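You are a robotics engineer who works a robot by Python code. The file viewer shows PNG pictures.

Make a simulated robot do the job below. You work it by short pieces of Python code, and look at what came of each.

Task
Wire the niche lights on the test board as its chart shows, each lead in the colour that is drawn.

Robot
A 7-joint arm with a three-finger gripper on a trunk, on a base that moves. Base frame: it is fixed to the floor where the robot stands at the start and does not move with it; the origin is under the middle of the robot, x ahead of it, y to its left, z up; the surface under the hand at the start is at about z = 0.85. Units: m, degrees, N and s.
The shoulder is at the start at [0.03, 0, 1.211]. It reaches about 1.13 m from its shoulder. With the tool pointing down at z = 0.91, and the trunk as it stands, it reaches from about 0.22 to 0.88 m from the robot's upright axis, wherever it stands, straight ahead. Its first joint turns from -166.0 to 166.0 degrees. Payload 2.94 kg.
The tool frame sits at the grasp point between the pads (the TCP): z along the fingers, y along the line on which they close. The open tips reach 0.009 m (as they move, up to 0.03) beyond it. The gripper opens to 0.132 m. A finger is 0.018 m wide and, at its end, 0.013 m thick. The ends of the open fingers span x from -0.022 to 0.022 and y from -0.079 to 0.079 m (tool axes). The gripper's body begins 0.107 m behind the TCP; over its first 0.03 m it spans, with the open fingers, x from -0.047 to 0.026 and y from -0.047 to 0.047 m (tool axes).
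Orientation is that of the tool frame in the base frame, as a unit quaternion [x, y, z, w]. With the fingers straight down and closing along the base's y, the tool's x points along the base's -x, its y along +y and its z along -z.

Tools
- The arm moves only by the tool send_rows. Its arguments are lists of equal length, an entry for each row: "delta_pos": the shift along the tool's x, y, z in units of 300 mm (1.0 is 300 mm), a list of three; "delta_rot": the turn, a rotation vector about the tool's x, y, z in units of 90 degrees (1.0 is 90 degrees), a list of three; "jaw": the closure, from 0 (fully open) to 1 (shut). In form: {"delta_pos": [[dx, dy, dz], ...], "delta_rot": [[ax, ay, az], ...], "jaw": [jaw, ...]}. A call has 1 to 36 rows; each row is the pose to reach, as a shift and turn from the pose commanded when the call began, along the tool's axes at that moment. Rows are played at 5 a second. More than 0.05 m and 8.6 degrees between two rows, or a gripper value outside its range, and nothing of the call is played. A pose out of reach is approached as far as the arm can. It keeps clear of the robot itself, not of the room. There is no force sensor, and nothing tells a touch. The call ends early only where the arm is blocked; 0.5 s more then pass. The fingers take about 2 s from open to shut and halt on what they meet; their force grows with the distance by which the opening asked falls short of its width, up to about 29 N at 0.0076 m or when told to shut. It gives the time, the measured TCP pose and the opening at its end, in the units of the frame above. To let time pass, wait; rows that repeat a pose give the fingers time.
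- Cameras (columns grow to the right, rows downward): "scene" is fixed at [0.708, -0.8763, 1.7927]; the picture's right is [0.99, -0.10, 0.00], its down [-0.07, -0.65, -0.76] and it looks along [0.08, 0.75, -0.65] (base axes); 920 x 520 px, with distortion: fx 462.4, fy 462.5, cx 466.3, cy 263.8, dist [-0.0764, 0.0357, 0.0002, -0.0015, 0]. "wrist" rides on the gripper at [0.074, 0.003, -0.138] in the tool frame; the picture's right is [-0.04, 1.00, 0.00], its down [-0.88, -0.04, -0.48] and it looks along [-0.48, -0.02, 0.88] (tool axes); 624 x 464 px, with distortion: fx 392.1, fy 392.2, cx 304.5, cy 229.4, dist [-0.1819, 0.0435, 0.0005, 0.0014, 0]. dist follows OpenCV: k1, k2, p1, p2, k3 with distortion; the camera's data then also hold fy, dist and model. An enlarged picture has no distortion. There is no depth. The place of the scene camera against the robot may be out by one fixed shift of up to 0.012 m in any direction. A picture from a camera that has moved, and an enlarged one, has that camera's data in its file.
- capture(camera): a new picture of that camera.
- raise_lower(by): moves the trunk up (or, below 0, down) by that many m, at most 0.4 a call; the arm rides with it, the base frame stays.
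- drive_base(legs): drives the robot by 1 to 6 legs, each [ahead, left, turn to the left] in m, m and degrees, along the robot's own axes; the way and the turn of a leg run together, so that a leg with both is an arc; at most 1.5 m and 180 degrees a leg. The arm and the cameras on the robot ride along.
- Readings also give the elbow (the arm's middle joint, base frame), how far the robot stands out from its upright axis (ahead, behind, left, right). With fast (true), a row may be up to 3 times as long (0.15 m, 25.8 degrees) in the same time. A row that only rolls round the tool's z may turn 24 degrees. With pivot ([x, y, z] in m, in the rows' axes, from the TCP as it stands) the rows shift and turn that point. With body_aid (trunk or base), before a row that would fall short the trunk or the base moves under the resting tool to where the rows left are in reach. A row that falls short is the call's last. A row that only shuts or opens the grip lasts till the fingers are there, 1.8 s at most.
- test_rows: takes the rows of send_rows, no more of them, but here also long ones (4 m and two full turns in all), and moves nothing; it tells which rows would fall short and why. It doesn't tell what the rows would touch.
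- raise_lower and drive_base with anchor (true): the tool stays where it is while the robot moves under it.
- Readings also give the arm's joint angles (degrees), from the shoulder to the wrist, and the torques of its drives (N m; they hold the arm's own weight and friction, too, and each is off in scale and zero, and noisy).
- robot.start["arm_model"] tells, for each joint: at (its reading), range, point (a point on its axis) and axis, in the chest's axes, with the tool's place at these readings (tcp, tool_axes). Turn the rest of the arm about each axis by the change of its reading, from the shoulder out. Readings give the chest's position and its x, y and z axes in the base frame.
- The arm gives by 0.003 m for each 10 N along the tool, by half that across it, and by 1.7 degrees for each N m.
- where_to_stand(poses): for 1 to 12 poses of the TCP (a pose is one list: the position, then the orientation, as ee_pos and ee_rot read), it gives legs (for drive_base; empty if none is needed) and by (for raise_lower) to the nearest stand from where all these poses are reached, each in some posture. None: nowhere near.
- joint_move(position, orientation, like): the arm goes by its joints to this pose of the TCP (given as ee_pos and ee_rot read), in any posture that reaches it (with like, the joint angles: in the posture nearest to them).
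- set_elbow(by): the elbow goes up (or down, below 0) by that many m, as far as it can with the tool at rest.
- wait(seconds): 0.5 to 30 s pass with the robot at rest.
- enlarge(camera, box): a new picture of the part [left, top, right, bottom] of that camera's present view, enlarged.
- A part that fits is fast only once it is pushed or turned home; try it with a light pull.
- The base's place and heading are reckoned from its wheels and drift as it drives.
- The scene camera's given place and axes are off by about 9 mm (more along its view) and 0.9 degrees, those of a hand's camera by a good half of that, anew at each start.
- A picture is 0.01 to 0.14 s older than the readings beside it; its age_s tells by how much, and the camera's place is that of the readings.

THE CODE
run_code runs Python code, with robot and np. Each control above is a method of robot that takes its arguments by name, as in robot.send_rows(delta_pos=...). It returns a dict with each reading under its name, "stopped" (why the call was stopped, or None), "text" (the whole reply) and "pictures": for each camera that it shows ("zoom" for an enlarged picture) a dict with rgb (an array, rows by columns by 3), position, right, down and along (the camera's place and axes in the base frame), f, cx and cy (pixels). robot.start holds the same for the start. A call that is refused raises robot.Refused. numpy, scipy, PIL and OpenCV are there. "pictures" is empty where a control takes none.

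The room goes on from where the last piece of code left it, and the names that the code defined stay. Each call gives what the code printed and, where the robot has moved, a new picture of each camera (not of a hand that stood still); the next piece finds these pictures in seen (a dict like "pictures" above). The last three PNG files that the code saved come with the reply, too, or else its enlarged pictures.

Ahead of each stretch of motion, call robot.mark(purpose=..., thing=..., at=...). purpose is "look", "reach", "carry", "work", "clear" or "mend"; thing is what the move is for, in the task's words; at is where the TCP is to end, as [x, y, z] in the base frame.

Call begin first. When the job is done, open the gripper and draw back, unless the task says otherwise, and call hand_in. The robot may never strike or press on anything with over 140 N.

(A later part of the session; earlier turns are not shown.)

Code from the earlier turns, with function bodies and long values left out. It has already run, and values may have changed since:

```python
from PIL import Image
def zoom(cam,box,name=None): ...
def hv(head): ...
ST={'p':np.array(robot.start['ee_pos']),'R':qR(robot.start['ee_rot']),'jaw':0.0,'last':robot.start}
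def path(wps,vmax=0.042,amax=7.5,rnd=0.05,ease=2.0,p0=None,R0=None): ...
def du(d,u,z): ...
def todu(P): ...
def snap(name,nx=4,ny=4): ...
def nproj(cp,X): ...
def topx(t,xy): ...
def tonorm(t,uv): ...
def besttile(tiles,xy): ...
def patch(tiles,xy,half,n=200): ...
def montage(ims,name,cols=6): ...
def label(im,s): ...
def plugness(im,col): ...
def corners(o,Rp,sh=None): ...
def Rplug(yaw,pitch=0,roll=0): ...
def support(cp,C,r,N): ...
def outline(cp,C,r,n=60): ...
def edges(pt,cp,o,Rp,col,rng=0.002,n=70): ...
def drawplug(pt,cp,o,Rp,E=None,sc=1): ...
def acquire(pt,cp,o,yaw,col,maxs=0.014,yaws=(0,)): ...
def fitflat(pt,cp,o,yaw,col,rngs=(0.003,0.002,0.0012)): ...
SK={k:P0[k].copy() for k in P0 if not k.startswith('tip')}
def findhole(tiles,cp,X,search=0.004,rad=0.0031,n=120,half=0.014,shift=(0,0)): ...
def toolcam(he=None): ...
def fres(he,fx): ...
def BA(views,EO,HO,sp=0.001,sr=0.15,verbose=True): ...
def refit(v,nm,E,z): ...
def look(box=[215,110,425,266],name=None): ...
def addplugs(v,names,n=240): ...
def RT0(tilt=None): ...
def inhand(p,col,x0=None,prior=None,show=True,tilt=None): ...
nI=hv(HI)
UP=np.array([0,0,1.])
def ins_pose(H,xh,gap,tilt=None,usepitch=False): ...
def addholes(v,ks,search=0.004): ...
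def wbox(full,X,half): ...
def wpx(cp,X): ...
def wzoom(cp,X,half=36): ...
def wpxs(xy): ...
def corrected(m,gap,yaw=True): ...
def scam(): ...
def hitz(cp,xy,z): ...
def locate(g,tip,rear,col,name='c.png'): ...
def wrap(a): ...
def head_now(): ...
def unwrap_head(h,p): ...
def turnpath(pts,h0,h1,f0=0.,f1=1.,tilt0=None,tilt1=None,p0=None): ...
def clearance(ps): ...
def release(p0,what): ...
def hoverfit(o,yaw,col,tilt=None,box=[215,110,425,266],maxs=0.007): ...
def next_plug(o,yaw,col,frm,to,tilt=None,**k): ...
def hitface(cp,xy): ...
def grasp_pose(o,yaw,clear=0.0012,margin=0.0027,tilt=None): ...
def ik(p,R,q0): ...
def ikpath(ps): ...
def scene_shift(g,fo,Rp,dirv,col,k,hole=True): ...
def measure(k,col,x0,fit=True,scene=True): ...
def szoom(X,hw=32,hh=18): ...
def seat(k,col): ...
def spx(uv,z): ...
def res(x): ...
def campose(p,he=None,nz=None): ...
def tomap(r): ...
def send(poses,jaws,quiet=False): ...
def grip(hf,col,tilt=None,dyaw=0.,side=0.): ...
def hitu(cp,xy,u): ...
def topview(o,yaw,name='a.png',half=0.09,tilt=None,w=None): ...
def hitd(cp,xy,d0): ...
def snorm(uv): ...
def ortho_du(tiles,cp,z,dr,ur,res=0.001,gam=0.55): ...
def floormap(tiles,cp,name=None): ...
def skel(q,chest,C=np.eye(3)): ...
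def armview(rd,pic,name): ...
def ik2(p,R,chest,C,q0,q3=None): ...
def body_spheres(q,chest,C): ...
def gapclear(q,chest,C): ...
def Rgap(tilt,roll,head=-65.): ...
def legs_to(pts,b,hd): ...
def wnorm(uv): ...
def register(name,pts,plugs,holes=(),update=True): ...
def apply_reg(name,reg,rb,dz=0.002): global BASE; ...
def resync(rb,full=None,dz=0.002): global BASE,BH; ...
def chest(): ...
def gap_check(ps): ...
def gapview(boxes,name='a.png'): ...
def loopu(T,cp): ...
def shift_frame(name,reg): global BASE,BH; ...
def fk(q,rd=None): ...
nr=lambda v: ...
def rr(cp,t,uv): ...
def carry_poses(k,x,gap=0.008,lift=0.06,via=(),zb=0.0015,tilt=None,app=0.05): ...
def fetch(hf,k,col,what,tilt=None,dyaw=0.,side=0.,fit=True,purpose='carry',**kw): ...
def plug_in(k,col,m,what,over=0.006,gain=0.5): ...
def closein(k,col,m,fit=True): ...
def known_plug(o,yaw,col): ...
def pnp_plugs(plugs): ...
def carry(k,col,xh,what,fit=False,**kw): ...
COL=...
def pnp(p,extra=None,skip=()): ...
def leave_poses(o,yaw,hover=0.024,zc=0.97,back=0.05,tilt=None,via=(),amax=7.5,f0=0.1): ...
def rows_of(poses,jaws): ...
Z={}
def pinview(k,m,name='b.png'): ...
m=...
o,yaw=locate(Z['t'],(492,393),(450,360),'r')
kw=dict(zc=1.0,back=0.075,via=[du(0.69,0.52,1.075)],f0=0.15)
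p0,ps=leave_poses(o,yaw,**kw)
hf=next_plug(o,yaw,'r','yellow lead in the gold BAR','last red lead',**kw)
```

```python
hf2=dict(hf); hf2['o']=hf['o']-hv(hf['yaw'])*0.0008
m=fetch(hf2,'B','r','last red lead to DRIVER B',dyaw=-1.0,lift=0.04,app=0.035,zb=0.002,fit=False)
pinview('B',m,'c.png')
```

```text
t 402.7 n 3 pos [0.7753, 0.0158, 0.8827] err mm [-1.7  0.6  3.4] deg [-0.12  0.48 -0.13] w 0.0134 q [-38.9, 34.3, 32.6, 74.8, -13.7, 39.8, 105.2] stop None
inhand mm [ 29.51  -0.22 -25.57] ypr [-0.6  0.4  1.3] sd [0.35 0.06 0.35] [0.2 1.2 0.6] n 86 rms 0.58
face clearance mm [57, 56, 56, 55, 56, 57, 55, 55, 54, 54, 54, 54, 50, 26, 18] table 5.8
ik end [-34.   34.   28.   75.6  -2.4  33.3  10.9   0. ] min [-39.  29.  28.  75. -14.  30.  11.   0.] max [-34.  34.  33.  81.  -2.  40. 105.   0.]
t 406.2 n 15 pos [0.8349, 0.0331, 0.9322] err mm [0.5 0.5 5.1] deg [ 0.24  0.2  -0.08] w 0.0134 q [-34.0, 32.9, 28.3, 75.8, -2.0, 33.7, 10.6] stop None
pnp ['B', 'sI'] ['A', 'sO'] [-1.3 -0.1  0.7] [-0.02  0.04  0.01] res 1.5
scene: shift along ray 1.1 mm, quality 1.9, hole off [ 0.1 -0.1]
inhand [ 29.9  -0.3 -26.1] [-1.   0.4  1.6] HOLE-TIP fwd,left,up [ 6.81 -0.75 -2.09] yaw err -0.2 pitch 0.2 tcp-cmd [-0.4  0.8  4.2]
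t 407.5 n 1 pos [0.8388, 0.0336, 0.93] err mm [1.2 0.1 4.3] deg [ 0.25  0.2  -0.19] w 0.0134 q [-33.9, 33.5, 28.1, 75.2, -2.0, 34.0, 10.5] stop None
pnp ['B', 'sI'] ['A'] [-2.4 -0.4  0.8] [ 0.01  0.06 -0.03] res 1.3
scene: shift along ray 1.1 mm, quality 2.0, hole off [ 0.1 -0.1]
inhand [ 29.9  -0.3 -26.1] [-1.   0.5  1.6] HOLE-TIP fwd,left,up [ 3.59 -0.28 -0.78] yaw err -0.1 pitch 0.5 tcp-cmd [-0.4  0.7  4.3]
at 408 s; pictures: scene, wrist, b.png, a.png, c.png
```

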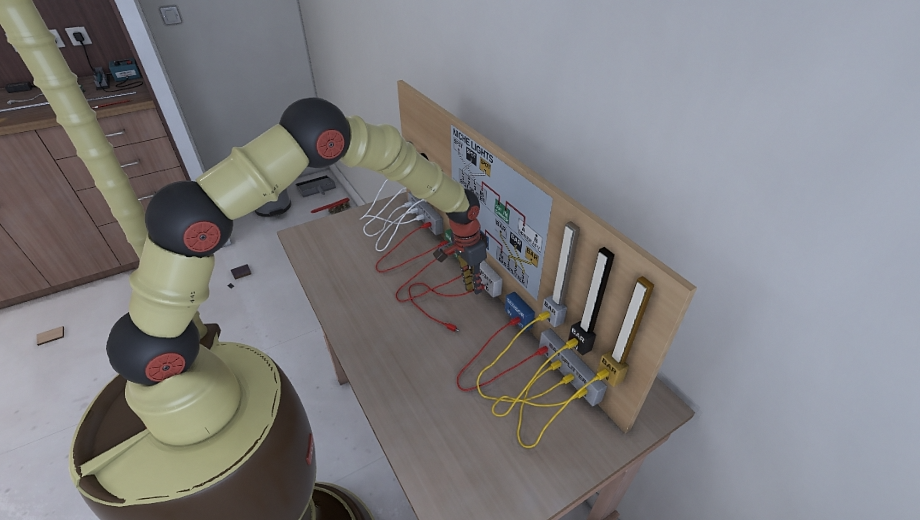

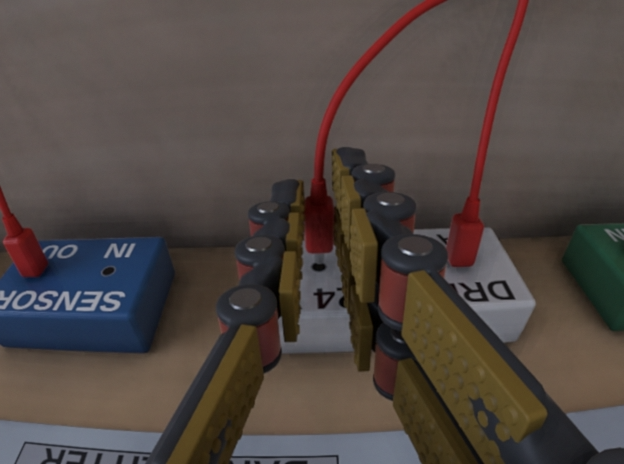

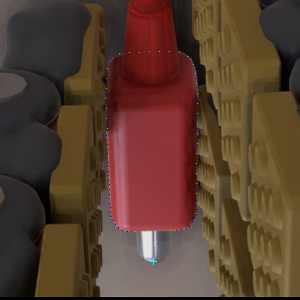

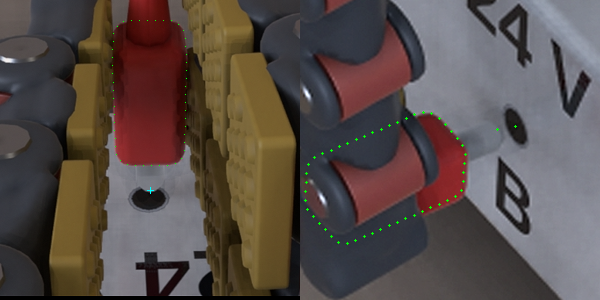

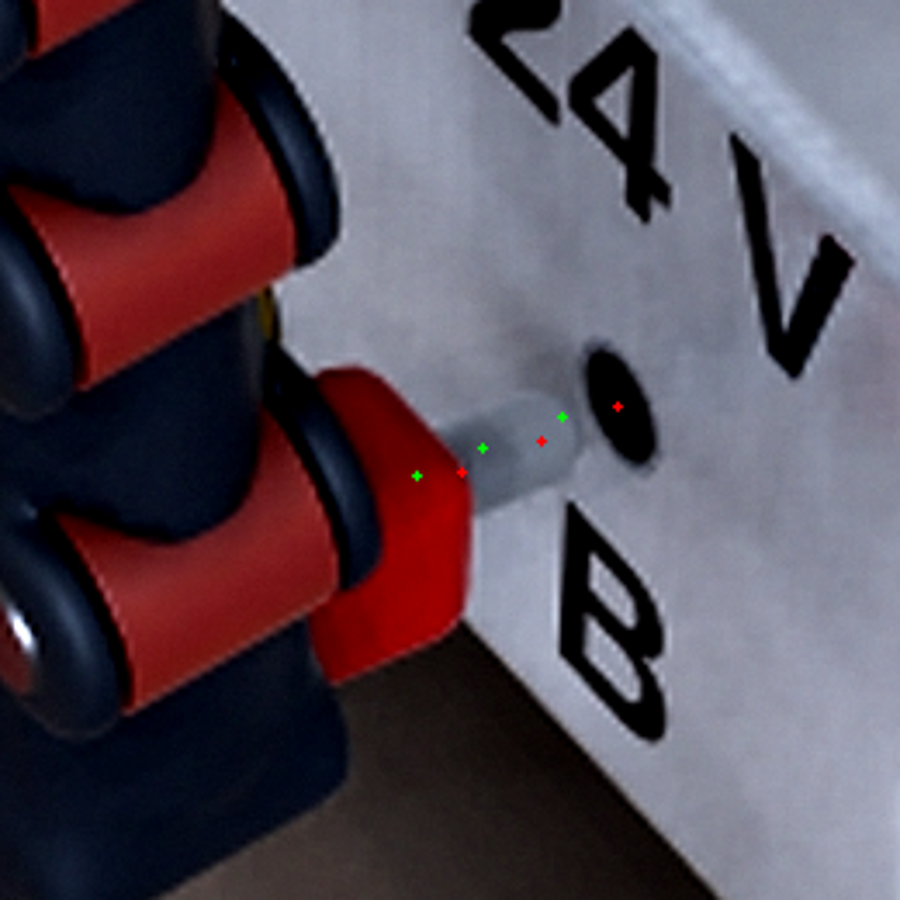

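```python
m['e'][2]=-0.0004
m2=plug_in('B','r',m,'last red lead into DRIVER B',gain=0.6)
Z['t']=zoom('scene',[370,235,540,355],'c.png')
```

```text
t 408.9 n 6 pos [0.8507, 0.0402, 0.929] err mm [-4.1 -1.1  3.4] deg [-0.05  0.49 -0.09] w 0.0134 q [-33.6, 36.1, 26.8, 72.2, -1.6, 36.3, 9.8] stop None
push torques [2.56, -34.88, -24.94, -16.18, -0.32, -3.28, 0.09] lag mm 4.2
pnp ['sI'] ['A'] [-2.  -1.2  1. ] [ 0.    0.03 -0.11] res 0.4
inhand [ 30.   -0.4 -26.1] [-1.3  0.8  1.6] HOLE-TIP fwd,left,up [-9.3  -0.08 -0.44] yaw err -0.5 pitch 0.1 tcp-cmd [-5.9 -1.7  4.3]
t 409.6 n 2 pos [0.8504, 0.04, 0.9287] err mm [2.8 2.1 3.1] deg [ 0.38  0.11 -0.07] w 0.0134 q [-33.6, 35.1, 27.3, 73.3, -1.6, 34.9, 9.8] stop None
pull 8.0 torques [1.21, -34.71, -21.72, -9.69, -0.14, 0.38, 0.05]
pnp ['sI'] ['A'] [-1.7 -1.1 -0.6] [ 0.02  0.08 -0.14] res 0.5
inhand [ 30.   -0.3 -26.1] [-1.1  0.9  1.5] HOLE-TIP fwd,left,up [-9.12 -0.19 -0.61] yaw err -0.1 pitch 0.9 tcp-cmd [1.  1.3 4. ]
B HOLDS
at 410 s; pictures: scene, wrist, a.png, c.png
```

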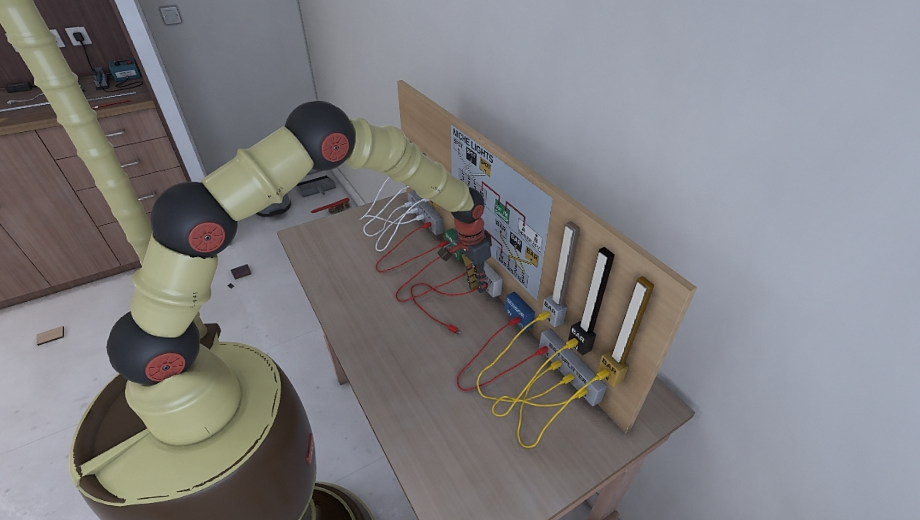

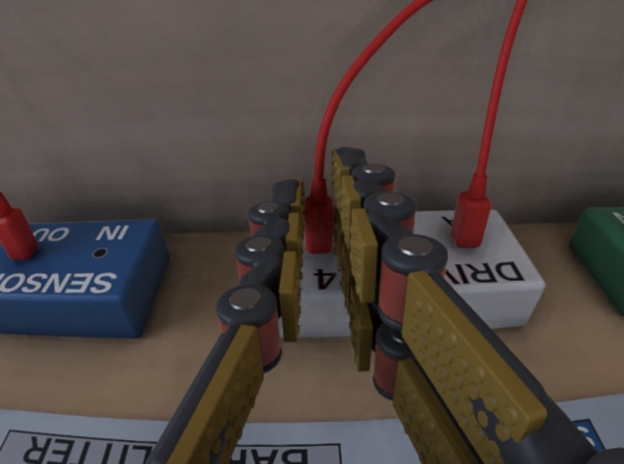

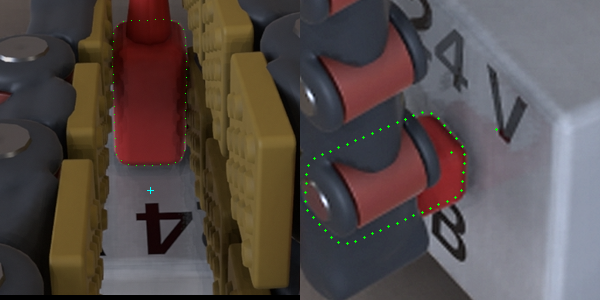

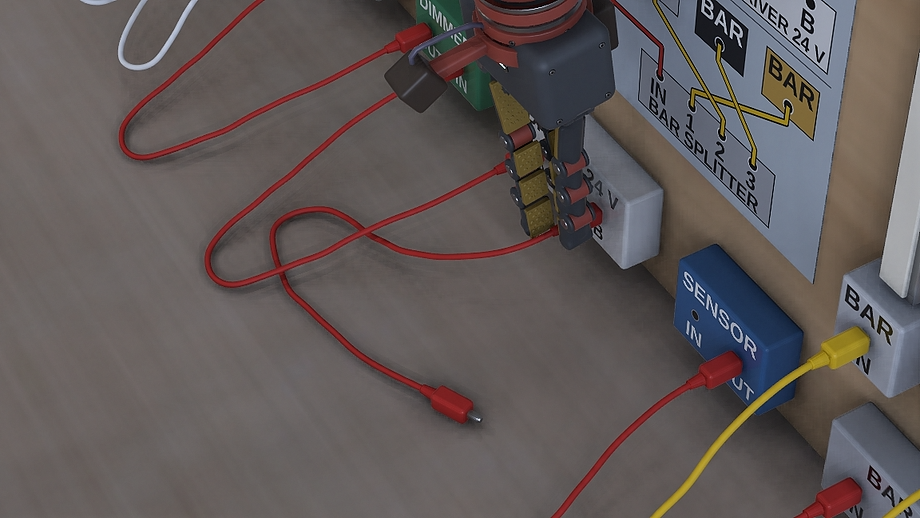

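```python
o,yaw=locate(Z['t'],(482,420),(434,395),'r')
kw=dict(zc=0.95,back=0.05)
p0,ps=leave_poses(o,yaw,**kw); Q=ikpath(ps); print(len(ps))
assert np.abs(Q[:,6]).max()<168 and Q[:,7].max()<0.5
hf=next_plug(o,yaw,'r','red lead in DRIVER B','free end of the red lead from DRIVER B',**kw)
```

```text
scene plug [ 0.7792 -0.0679  0.8548] du [0.676 0.393 0.855] yaw -41.2 e 0.03
ik end [-35.1  24.3  36.6  85.2 -16.3  32.7  90.8   0. ] min [-36.  23.  27.  73. -16.  33.  10.   0.] max [-34.  35.  37.  85.  -2.  37.  91.   0.]
13
face clearance mm [5, 14, 25, 35, 45, 52, 60, 68, 76, 82, 90, 100, 103] table 24.9
t 410.6 n 2 pos [0.8488, 0.0384, 0.9296] err mm [-0.6 -0.4  4. ] deg [ 0.13  0.17 -0.09] w 0.0301 q [-33.6, 35.1, 27.4, 73.3, -1.7, 34.9, 9.9] stop None
t 413.6 n 13 pos [0.7573, -0.0487, 0.9101] err mm [-0.   0.   3.5] deg [0.17 0.28 0.  ] w 0.0301 q [-35.0, 23.7, 36.2, 85.9, -15.6, 33.0, 90.0] stop None
wrist plug [ 0.7801 -0.0677  0.8548] yaw -41.2 e 0.06 moved [0.8 0.3 0. ] | free dz 0.9 ypr [-41.3  -0.4   0.4] | tcp-cmd [-0.4  0.1  3.1]
at 414 s; pictures: scene, wrist, c.png, a.png
```

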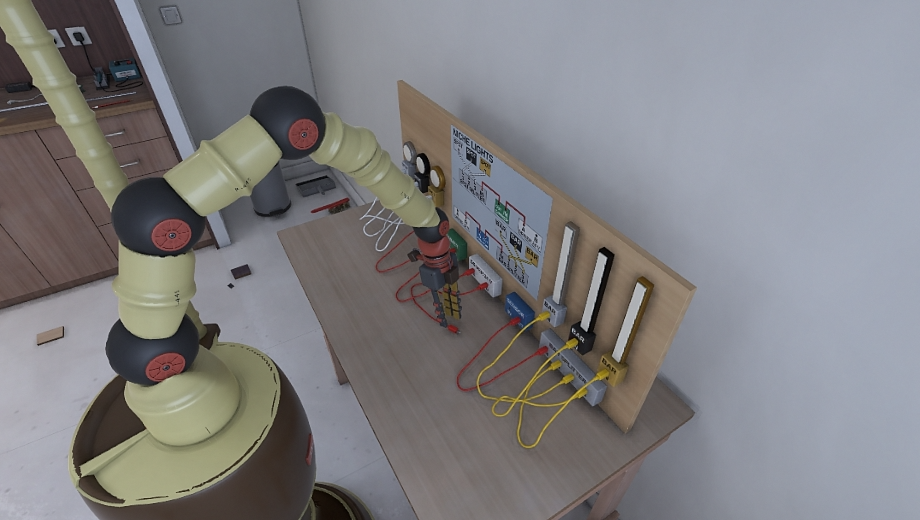

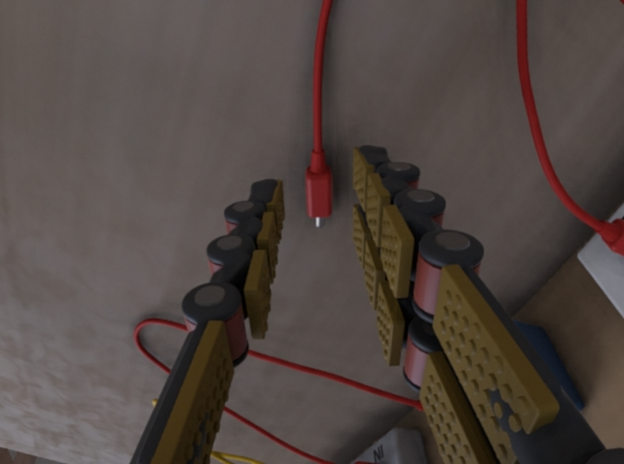

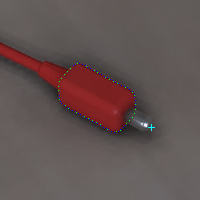

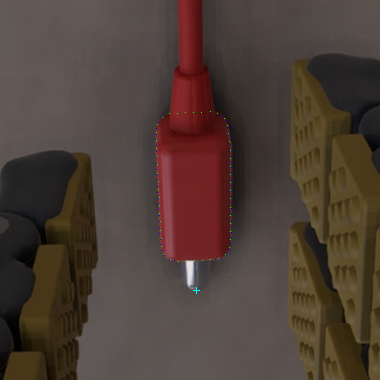

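```python
print(todu(SK['sI']),todu(SK['sO']),todu(SK['dO']),todu(SK['dI']))
hf2=dict(hf); hf2['o']=hf['o']-hv(hf['yaw'])*0.0008
m=fetch(hf2,'sI','r','red lead from DRIVER B to SENSOR IN',dyaw=-1.0,lift=0.04,app=0.04,zb=0.004,fit=False)
pinview('sI',m,'c.png')
```

```text
[0.81400868 0.43360466 0.90300032] [0.81369597 0.47756092 0.90296545] [0.81627949 0.10415348 0.90297174] [0.81597118 0.14808987 0.90299161]
t 415.5 n 3 pos [0.7573, -0.0474, 0.882] err mm [-0.8  0.5  2.6] deg [-0.1   0.62 -0.01] w 0.0135 q [-35.2, 26.6, 37.0, 84.0, -16.3, 31.7, 92.0] stop None
inhand mm [ 30.48  -0.3  -26.76] ypr [-0.9  0.4  0.7] sd [0.4  0.07 0.4 ] [0.2 1.3 0.6] n 85 rms 0.58
face clearance mm [102, 100, 97, 94, 88, 82, 77, 72, 68, 64, 52, 27, 19] table 6.2
ik end [-24.5  33.   28.5  77.3   0.4  32.2  -1.1   0. ] min [-35.  24.  28.  77. -17.  28.  -1.   0.] max [-25.  33.  37.  86.   0.  32.  92.   0.]
t 418.6 n 13 pos [0.8756, -0.0665, 0.9299] err mm [-3.2 -0.7  3.6] deg [ 0.24  0.07 -0.  ] w 0.0135 q [-24.5, 31.4, 28.8, 78.5, 0.7, 31.8, -1.2] stop None
pnp ['sI'] ['B'] [-2.3  0.4 -0.3] [0.01 0.06 0.04] res 0.3
scene: shift along ray 1.2 mm, quality 1.8, hole off [0.2 0. ]
inhand [ 30.8  -0.4 -27.3] [-1.4  0.5  0.7] HOLE-TIP fwd,left,up [10.41 -1.59  0.54] yaw err -0.2 pitch 0.5 tcp-cmd [-4.  -0.1  3.4]
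t 419.2 n 1 pos [0.885, -0.0655, 0.9286] err mm [-0.5 -1.6  2. ] deg [ 0.22  0.18 -0.  ] w 0.0135 q [-24.4, 32.4, 28.3, 77.3, 0.8, 32.7, -1.4] stop None
pnp ['sI'] ['B'] [-1.6 -0.3 -0.6] [-0.02  0.03  0.01] res 0.4
scene: shift along ray 1.5 mm, quality 1.8, hole off [0.1 0. ]
inhand [ 30.9  -0.4 -27.3] [-1.2  0.8  0.9] HOLE-TIP fwd,left,up [2.98 0.38 0.92] yaw err -0.1 pitch 0.8 tcp-cmd [-3.2 -0.7  2.7]
t 419.7 n 1 pos [0.8865, -0.0638, 0.929] err mm [-0.  -0.6  1.8] deg [ 0.24  0.07 -0.  ] w 0.0135 q [-24.4, 32.6, 28.2, 77.0, 0.7, 32.8, -1.3] stop None
pnp ['sI'] ['B'] [-2.6  0.1 -0.2] [0.03 0.08 0.02] res 0.4
scene: shift along ray 1.5 mm, quality 1.9, hole off [0.1 0. ]
inhand [ 31.   -0.3 -27.3] [-1.1  1.2  1.1] HOLE-TIP fwd,left,up [ 1.71 -0.32  0.09] yaw err 0.0 pitch 1.1 tcp-cmd [-3.4 -0.3  2.9]
at 420 s; pictures: scene, wrist, b.png, a.png, c.png
```

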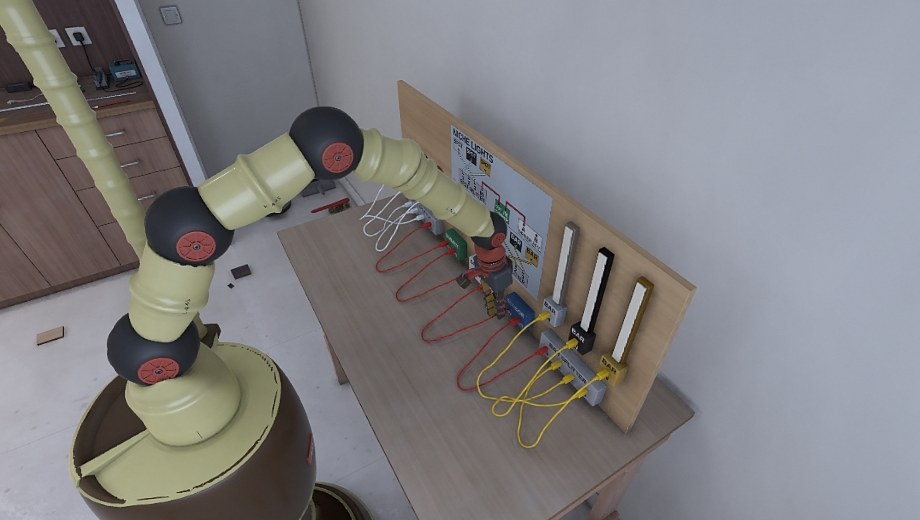

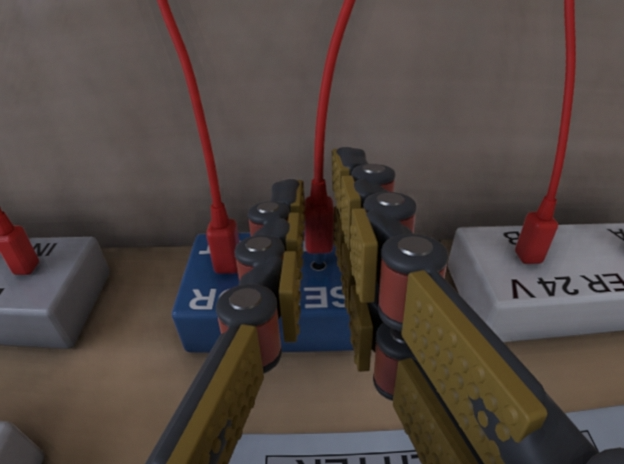

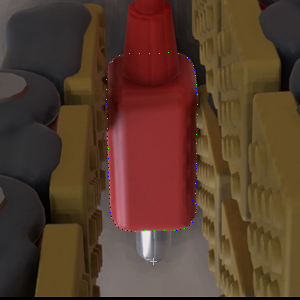

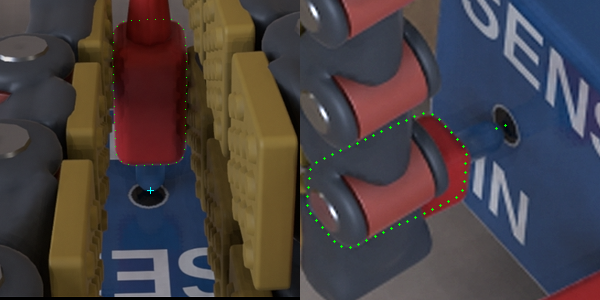

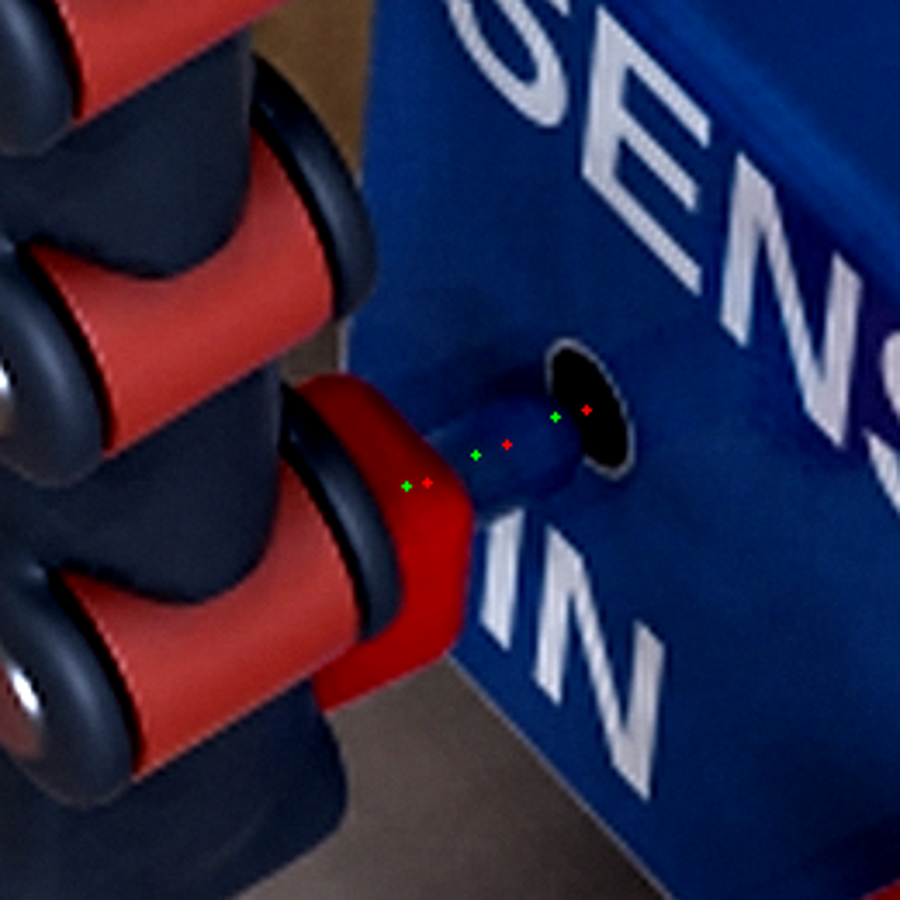

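```python
m['e'][2]=0.0009
m2=plug_in('sI','r',m,'red lead into SENSOR IN',gain=0.6)
```

```text
t 420.8 n 5 pos [0.895, -0.0594, 0.9315] err mm [-7.1 -3.2  3.6] deg [-0.2   1.04 -0.03] w 0.0135 q [-24.3, 35.2, 26.7, 73.9, 0.9, 35.9, -1.6] stop None
push torques [-0.04, -37.89, -28.12, -18.3, -0.15, -4.52, 0.06] lag mm 7.7
pnp [] ['B'] [-1.8  0.2 -0.1] [0.   0.03 0.03] res 0.2
inhand [ 31.1  -0.5 -27.3] [-1.5  1.6  1.4] HOLE-TIP fwd,left,up [-9.71 -0.59 -0.  ] yaw err -0.2 pitch 0.6 tcp-cmd [-8.4 -2.   2.8]
t 421.7 n 2 pos [0.8945, -0.0596, 0.931] err mm [1.1 0.6 3.1] deg [ 0.22  0.19 -0.11] w 0.0135 q [-24.4, 33.9, 27.4, 75.4, 0.7, 34.0, -1.3] stop None
pull 9.5 torques [0.03, -35.12, -22.64, -9.92, 0.16, 0.18, 0.06]
pnp [] ['B'] [-1.8  0.3 -0. ] [0.01 0.03 0.03] res 0.2
inhand [ 31.1  -0.5 -27.3] [-1.5  1.7  1.5] HOLE-TIP fwd,left,up [-9.55 -0.52 -0.44] yaw err -0.3 pitch 1.5 tcp-cmd [-0.3  1.8  2.6]
sI HOLDS
at 422 s; pictures: scene, wrist, a.png
```

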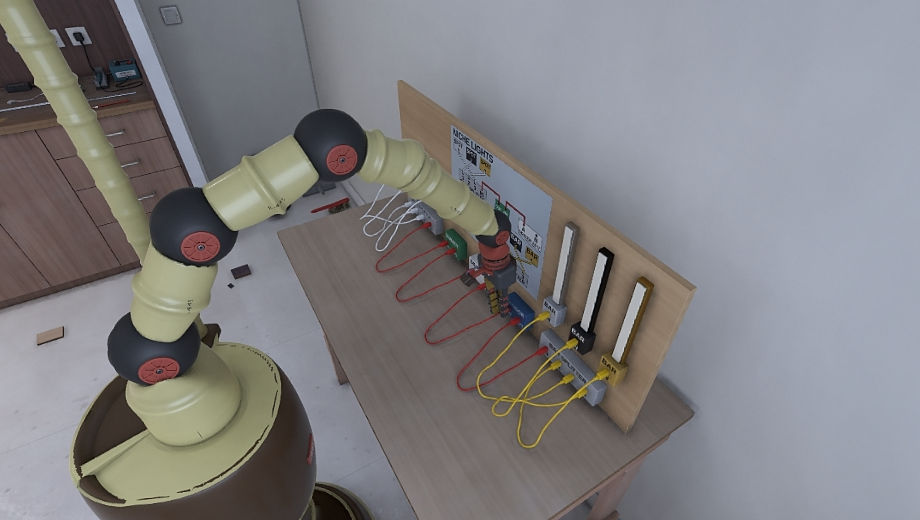

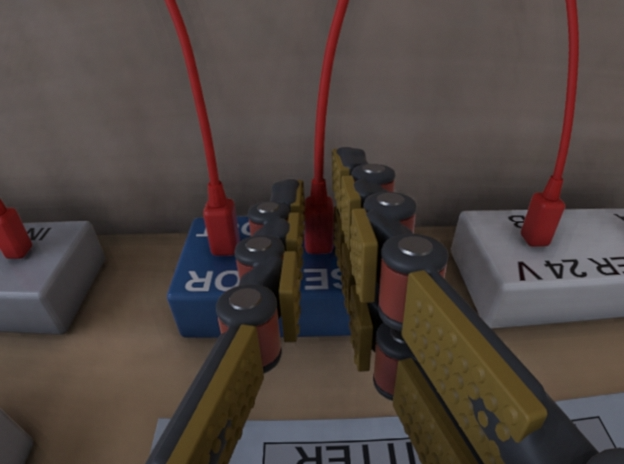

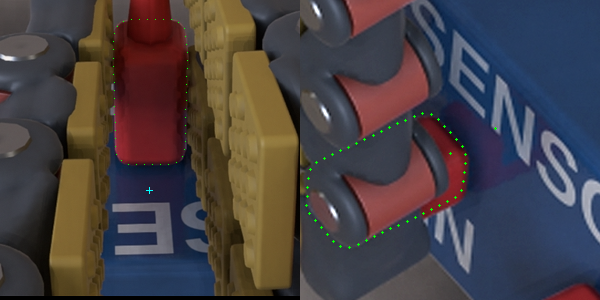

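```python
p0=ST['p']+nI*0.002; a=p0+UP*0.022-nI*0.006; b=p0-nI*0.06; b[2]=1.0; pe=du(0.47,0.43,1.12)
ps=path([(a,ST['R']),(b,ST['R']),(pe,ST['R'])],p0=p0,rnd=0.04,ease=2.5); clearance(ps); Q=ikpath(ps)
release(p0,'red lead in SENSOR IN')
robot.mark(purpose='clear',thing='test board',at=pe.tolist())
j0=ST['jaw']; k0=[i for i,(p,R) in enumerate(ps) if p[2]>0.995][0]
js=[j0 if i<k0 else j0*max(0,1-(i-k0+1)/(len(ps)-k0-2)) for i in range(len(ps))]
r=send(ps,js)
ims=[seat(k,COL[k]) for k in SK]
print(len(ims), {k:COL[k] for k in SK})
rows_=[np.hstack(ims[i:i+5]) for i in range(0,20,5)]
Image.fromarray(np.vstack(rows_)).save('a.png')
```

```text
face clearance mm [4, 15, 42, 74, 110, 146, 182, 218, 254, 288, 309, 316] table 54.0
ik end [-25.3 -17.5  28.4 122.8   0.   37.1   0.    0. ] min [-25. -18.  27.  75.   0.  33.  -1.   0.] max [-24.  34.  31. 123.   0.  37.   0.   0.]
t 422.6 n 2 pos [0.8929, -0.061, 0.9307] err mm [-2.4 -1.7  2.8] deg [ 0.09  0.27 -0.12] w 0.0301 q [-24.3, 33.9, 27.4, 75.3, 0.7, 34.1, -1.4] stop None
t 425.4 n 12 pos [0.6076, -0.1901, 1.1251] err mm [-0.8 -1.1  5.1] deg [ 0.08  0.27 -0.01] w 0.1319 q [-25.0, -18.2, 29.0, 121.8, 0.4, 38.5, -0.5] stop None
spG gap mm 0.08 side,up [-0.08 -0.09] ypr [-0.3  0.1  3.9]
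ssI gap mm 0.13 side,up [0.06 0.08] ypr [-0.1 -0.   0.6]
dO gap mm 0.66 side,up [-0.21 -0.23] ypr [1.1 1.7 3.6]
dI gap mm 0.33 side,up [-0.05 -0.05] ypr [0.8 1.5 0.9]
A gap mm 0.45 side,up [-0.02 -0.02] ypr [0.7 1.3 0.5]
B gap mm -0.03 side,up [-0.12 -0.1 ] ypr [-0.1  0.3  0.4]
sI gap mm -0.14 side,up [-0.2  -0.14] ypr [-0.1  0.3 -1.3]
sO gap mm -0.02 side,up [-0.07 -0.05] ypr [ 0.   0.6 -0.7]
bS gap mm 0.33 side,up [-0.03 -0.01] ypr [ 0.1  0.4 -0.5]
bK gap mm 0.06 side,up [-0.26 -0.13] ypr [ 0.2  0.3 -2.9]
bG gap mm 0.04 side,up [0.04 0.02] ypr [-0.6 -0.3 -1.5]
bsI gap mm 0.12 side,up [0.1  0.06] ypr [-0.1  0.1 -2.1]
bs1 gap mm 0.04 side,up [-0.03 -0.01] ypr [ 0.1  0.6 -1.7]
bs2 gap mm 0.15 side,up [0.07 0.04] ypr [-0.3  0.8 -3.3]
bs3 gap mm -0.22 side,up [0.   0.01] ypr [-0.3  0.6 -2.5]
ss3 gap mm -0.02 side,up [-0.07 -0.08] ypr [-0.1  0.1  3.3]
ss2 gap mm -0.08 side,up [0.23 0.32] ypr [-0.2  0.2  0.6]
ss1 gap mm -0.13 side,up [-0.02 -0.02] ypr [-1.  -1.3  4.3]
spK gap mm 0.15 side,up [-0.1  -0.15] ypr [-0.2  0.2  4.8]
spS gap mm -0.17 side,up [0.15 0.23] ypr [ 0.2 -0.1 -2. ]
20 {'spG': 'w', 'ssI': 'r', 'dO': 'r', 'dI': 'r', 'A': 'r', 'B': 'r', 'sI': 'r', 'sO': 'r', 'bS': 'y', 'bK': 'y', 'bG': 'y', 'bsI': 'r', 'bs1': 'y', 'bs2': 'y', 'bs3': 'y', 'ss3': 'w', 'ss2': 'w', 'ss1': 'w', 'spK': 'w', 'spS': 'w'}
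at 425 s; pictures: scene, wrist, a.png
```

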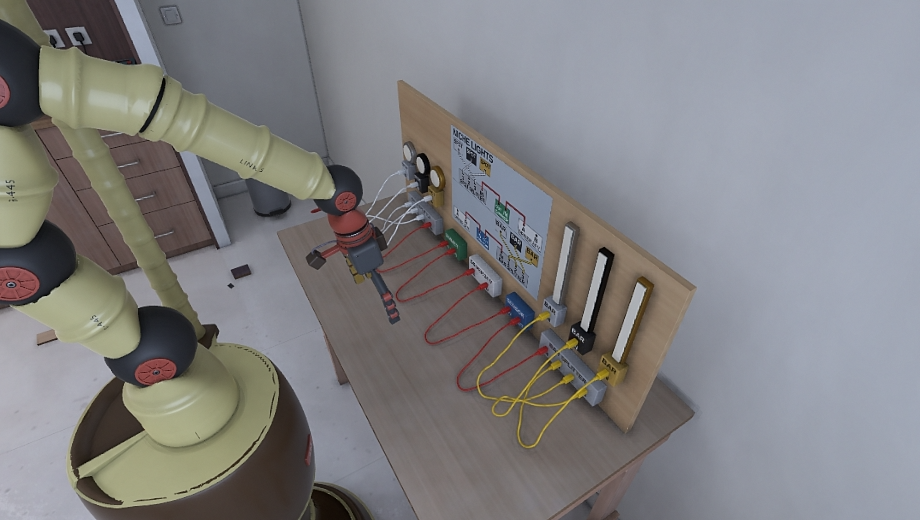

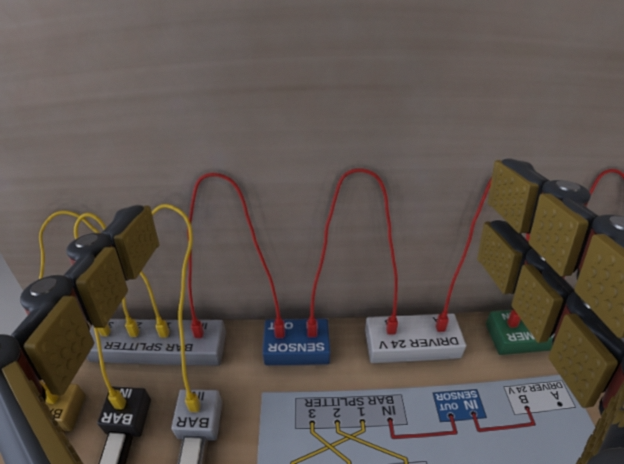

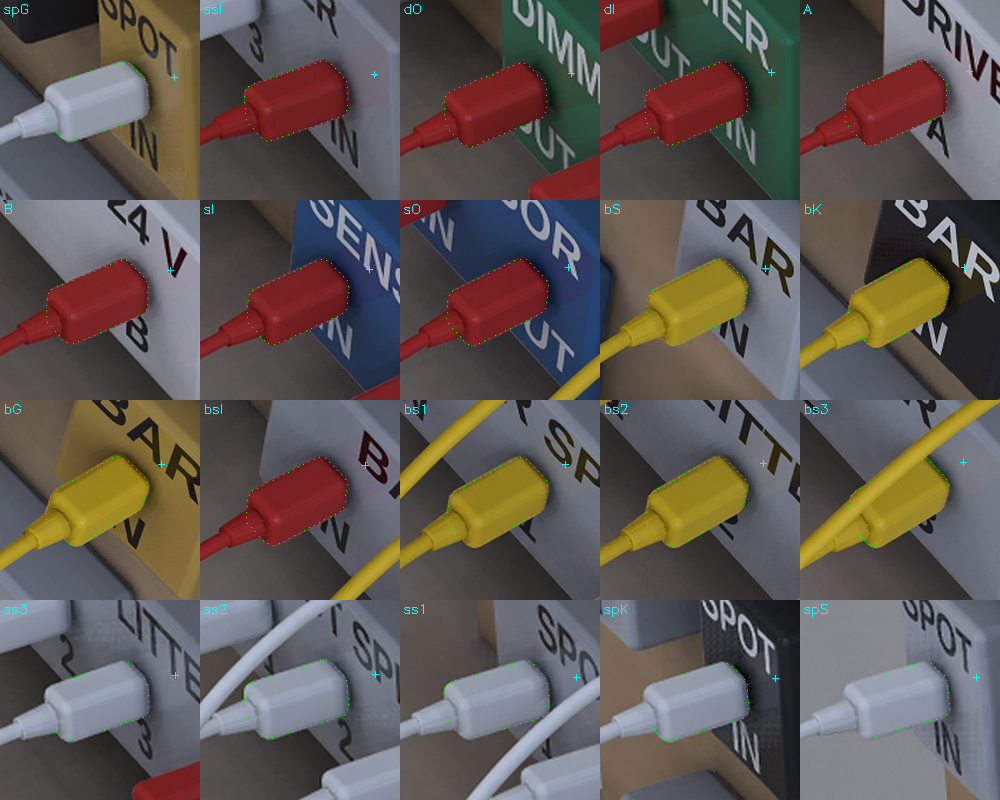

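```python
g=zoom('scene',[440,120,560,300],'a.png')
g=zoom('scene',[350,135,480,280],'b.png')
g=zoom('scene',[450,290,640,460],'c.png')
```

```text
at 425 s; pictures: a.png, b.png, c.png
```

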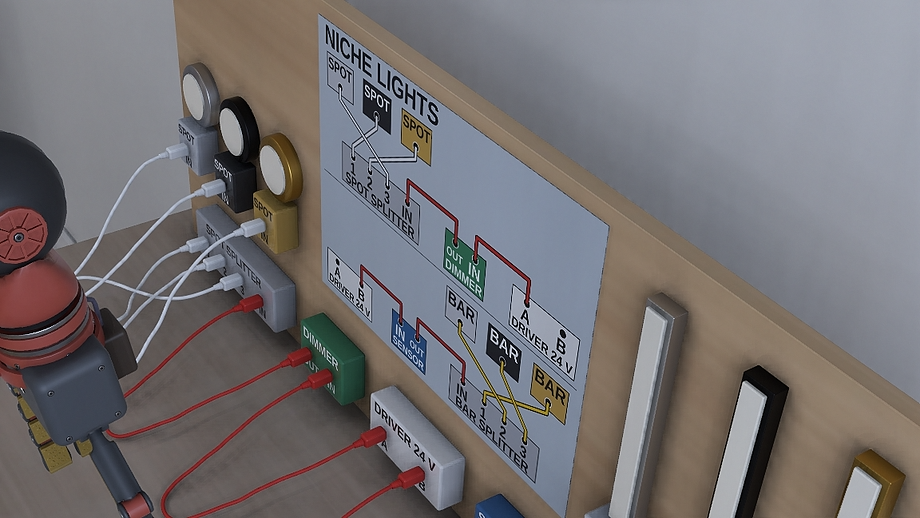

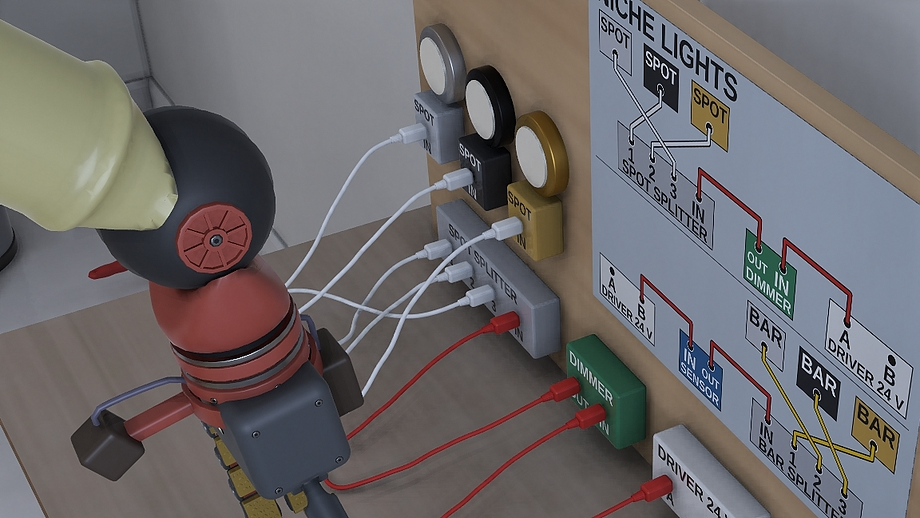

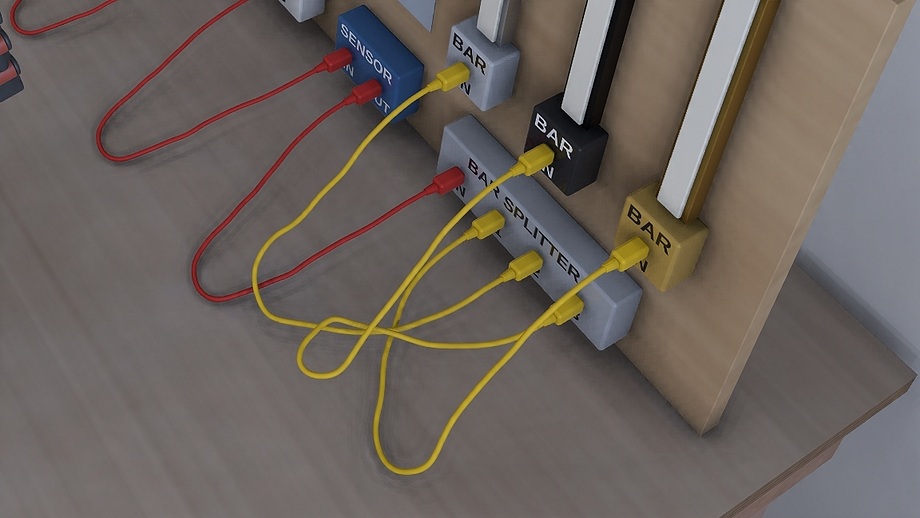

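Request:
hand_in()

```text
Handed in.
```

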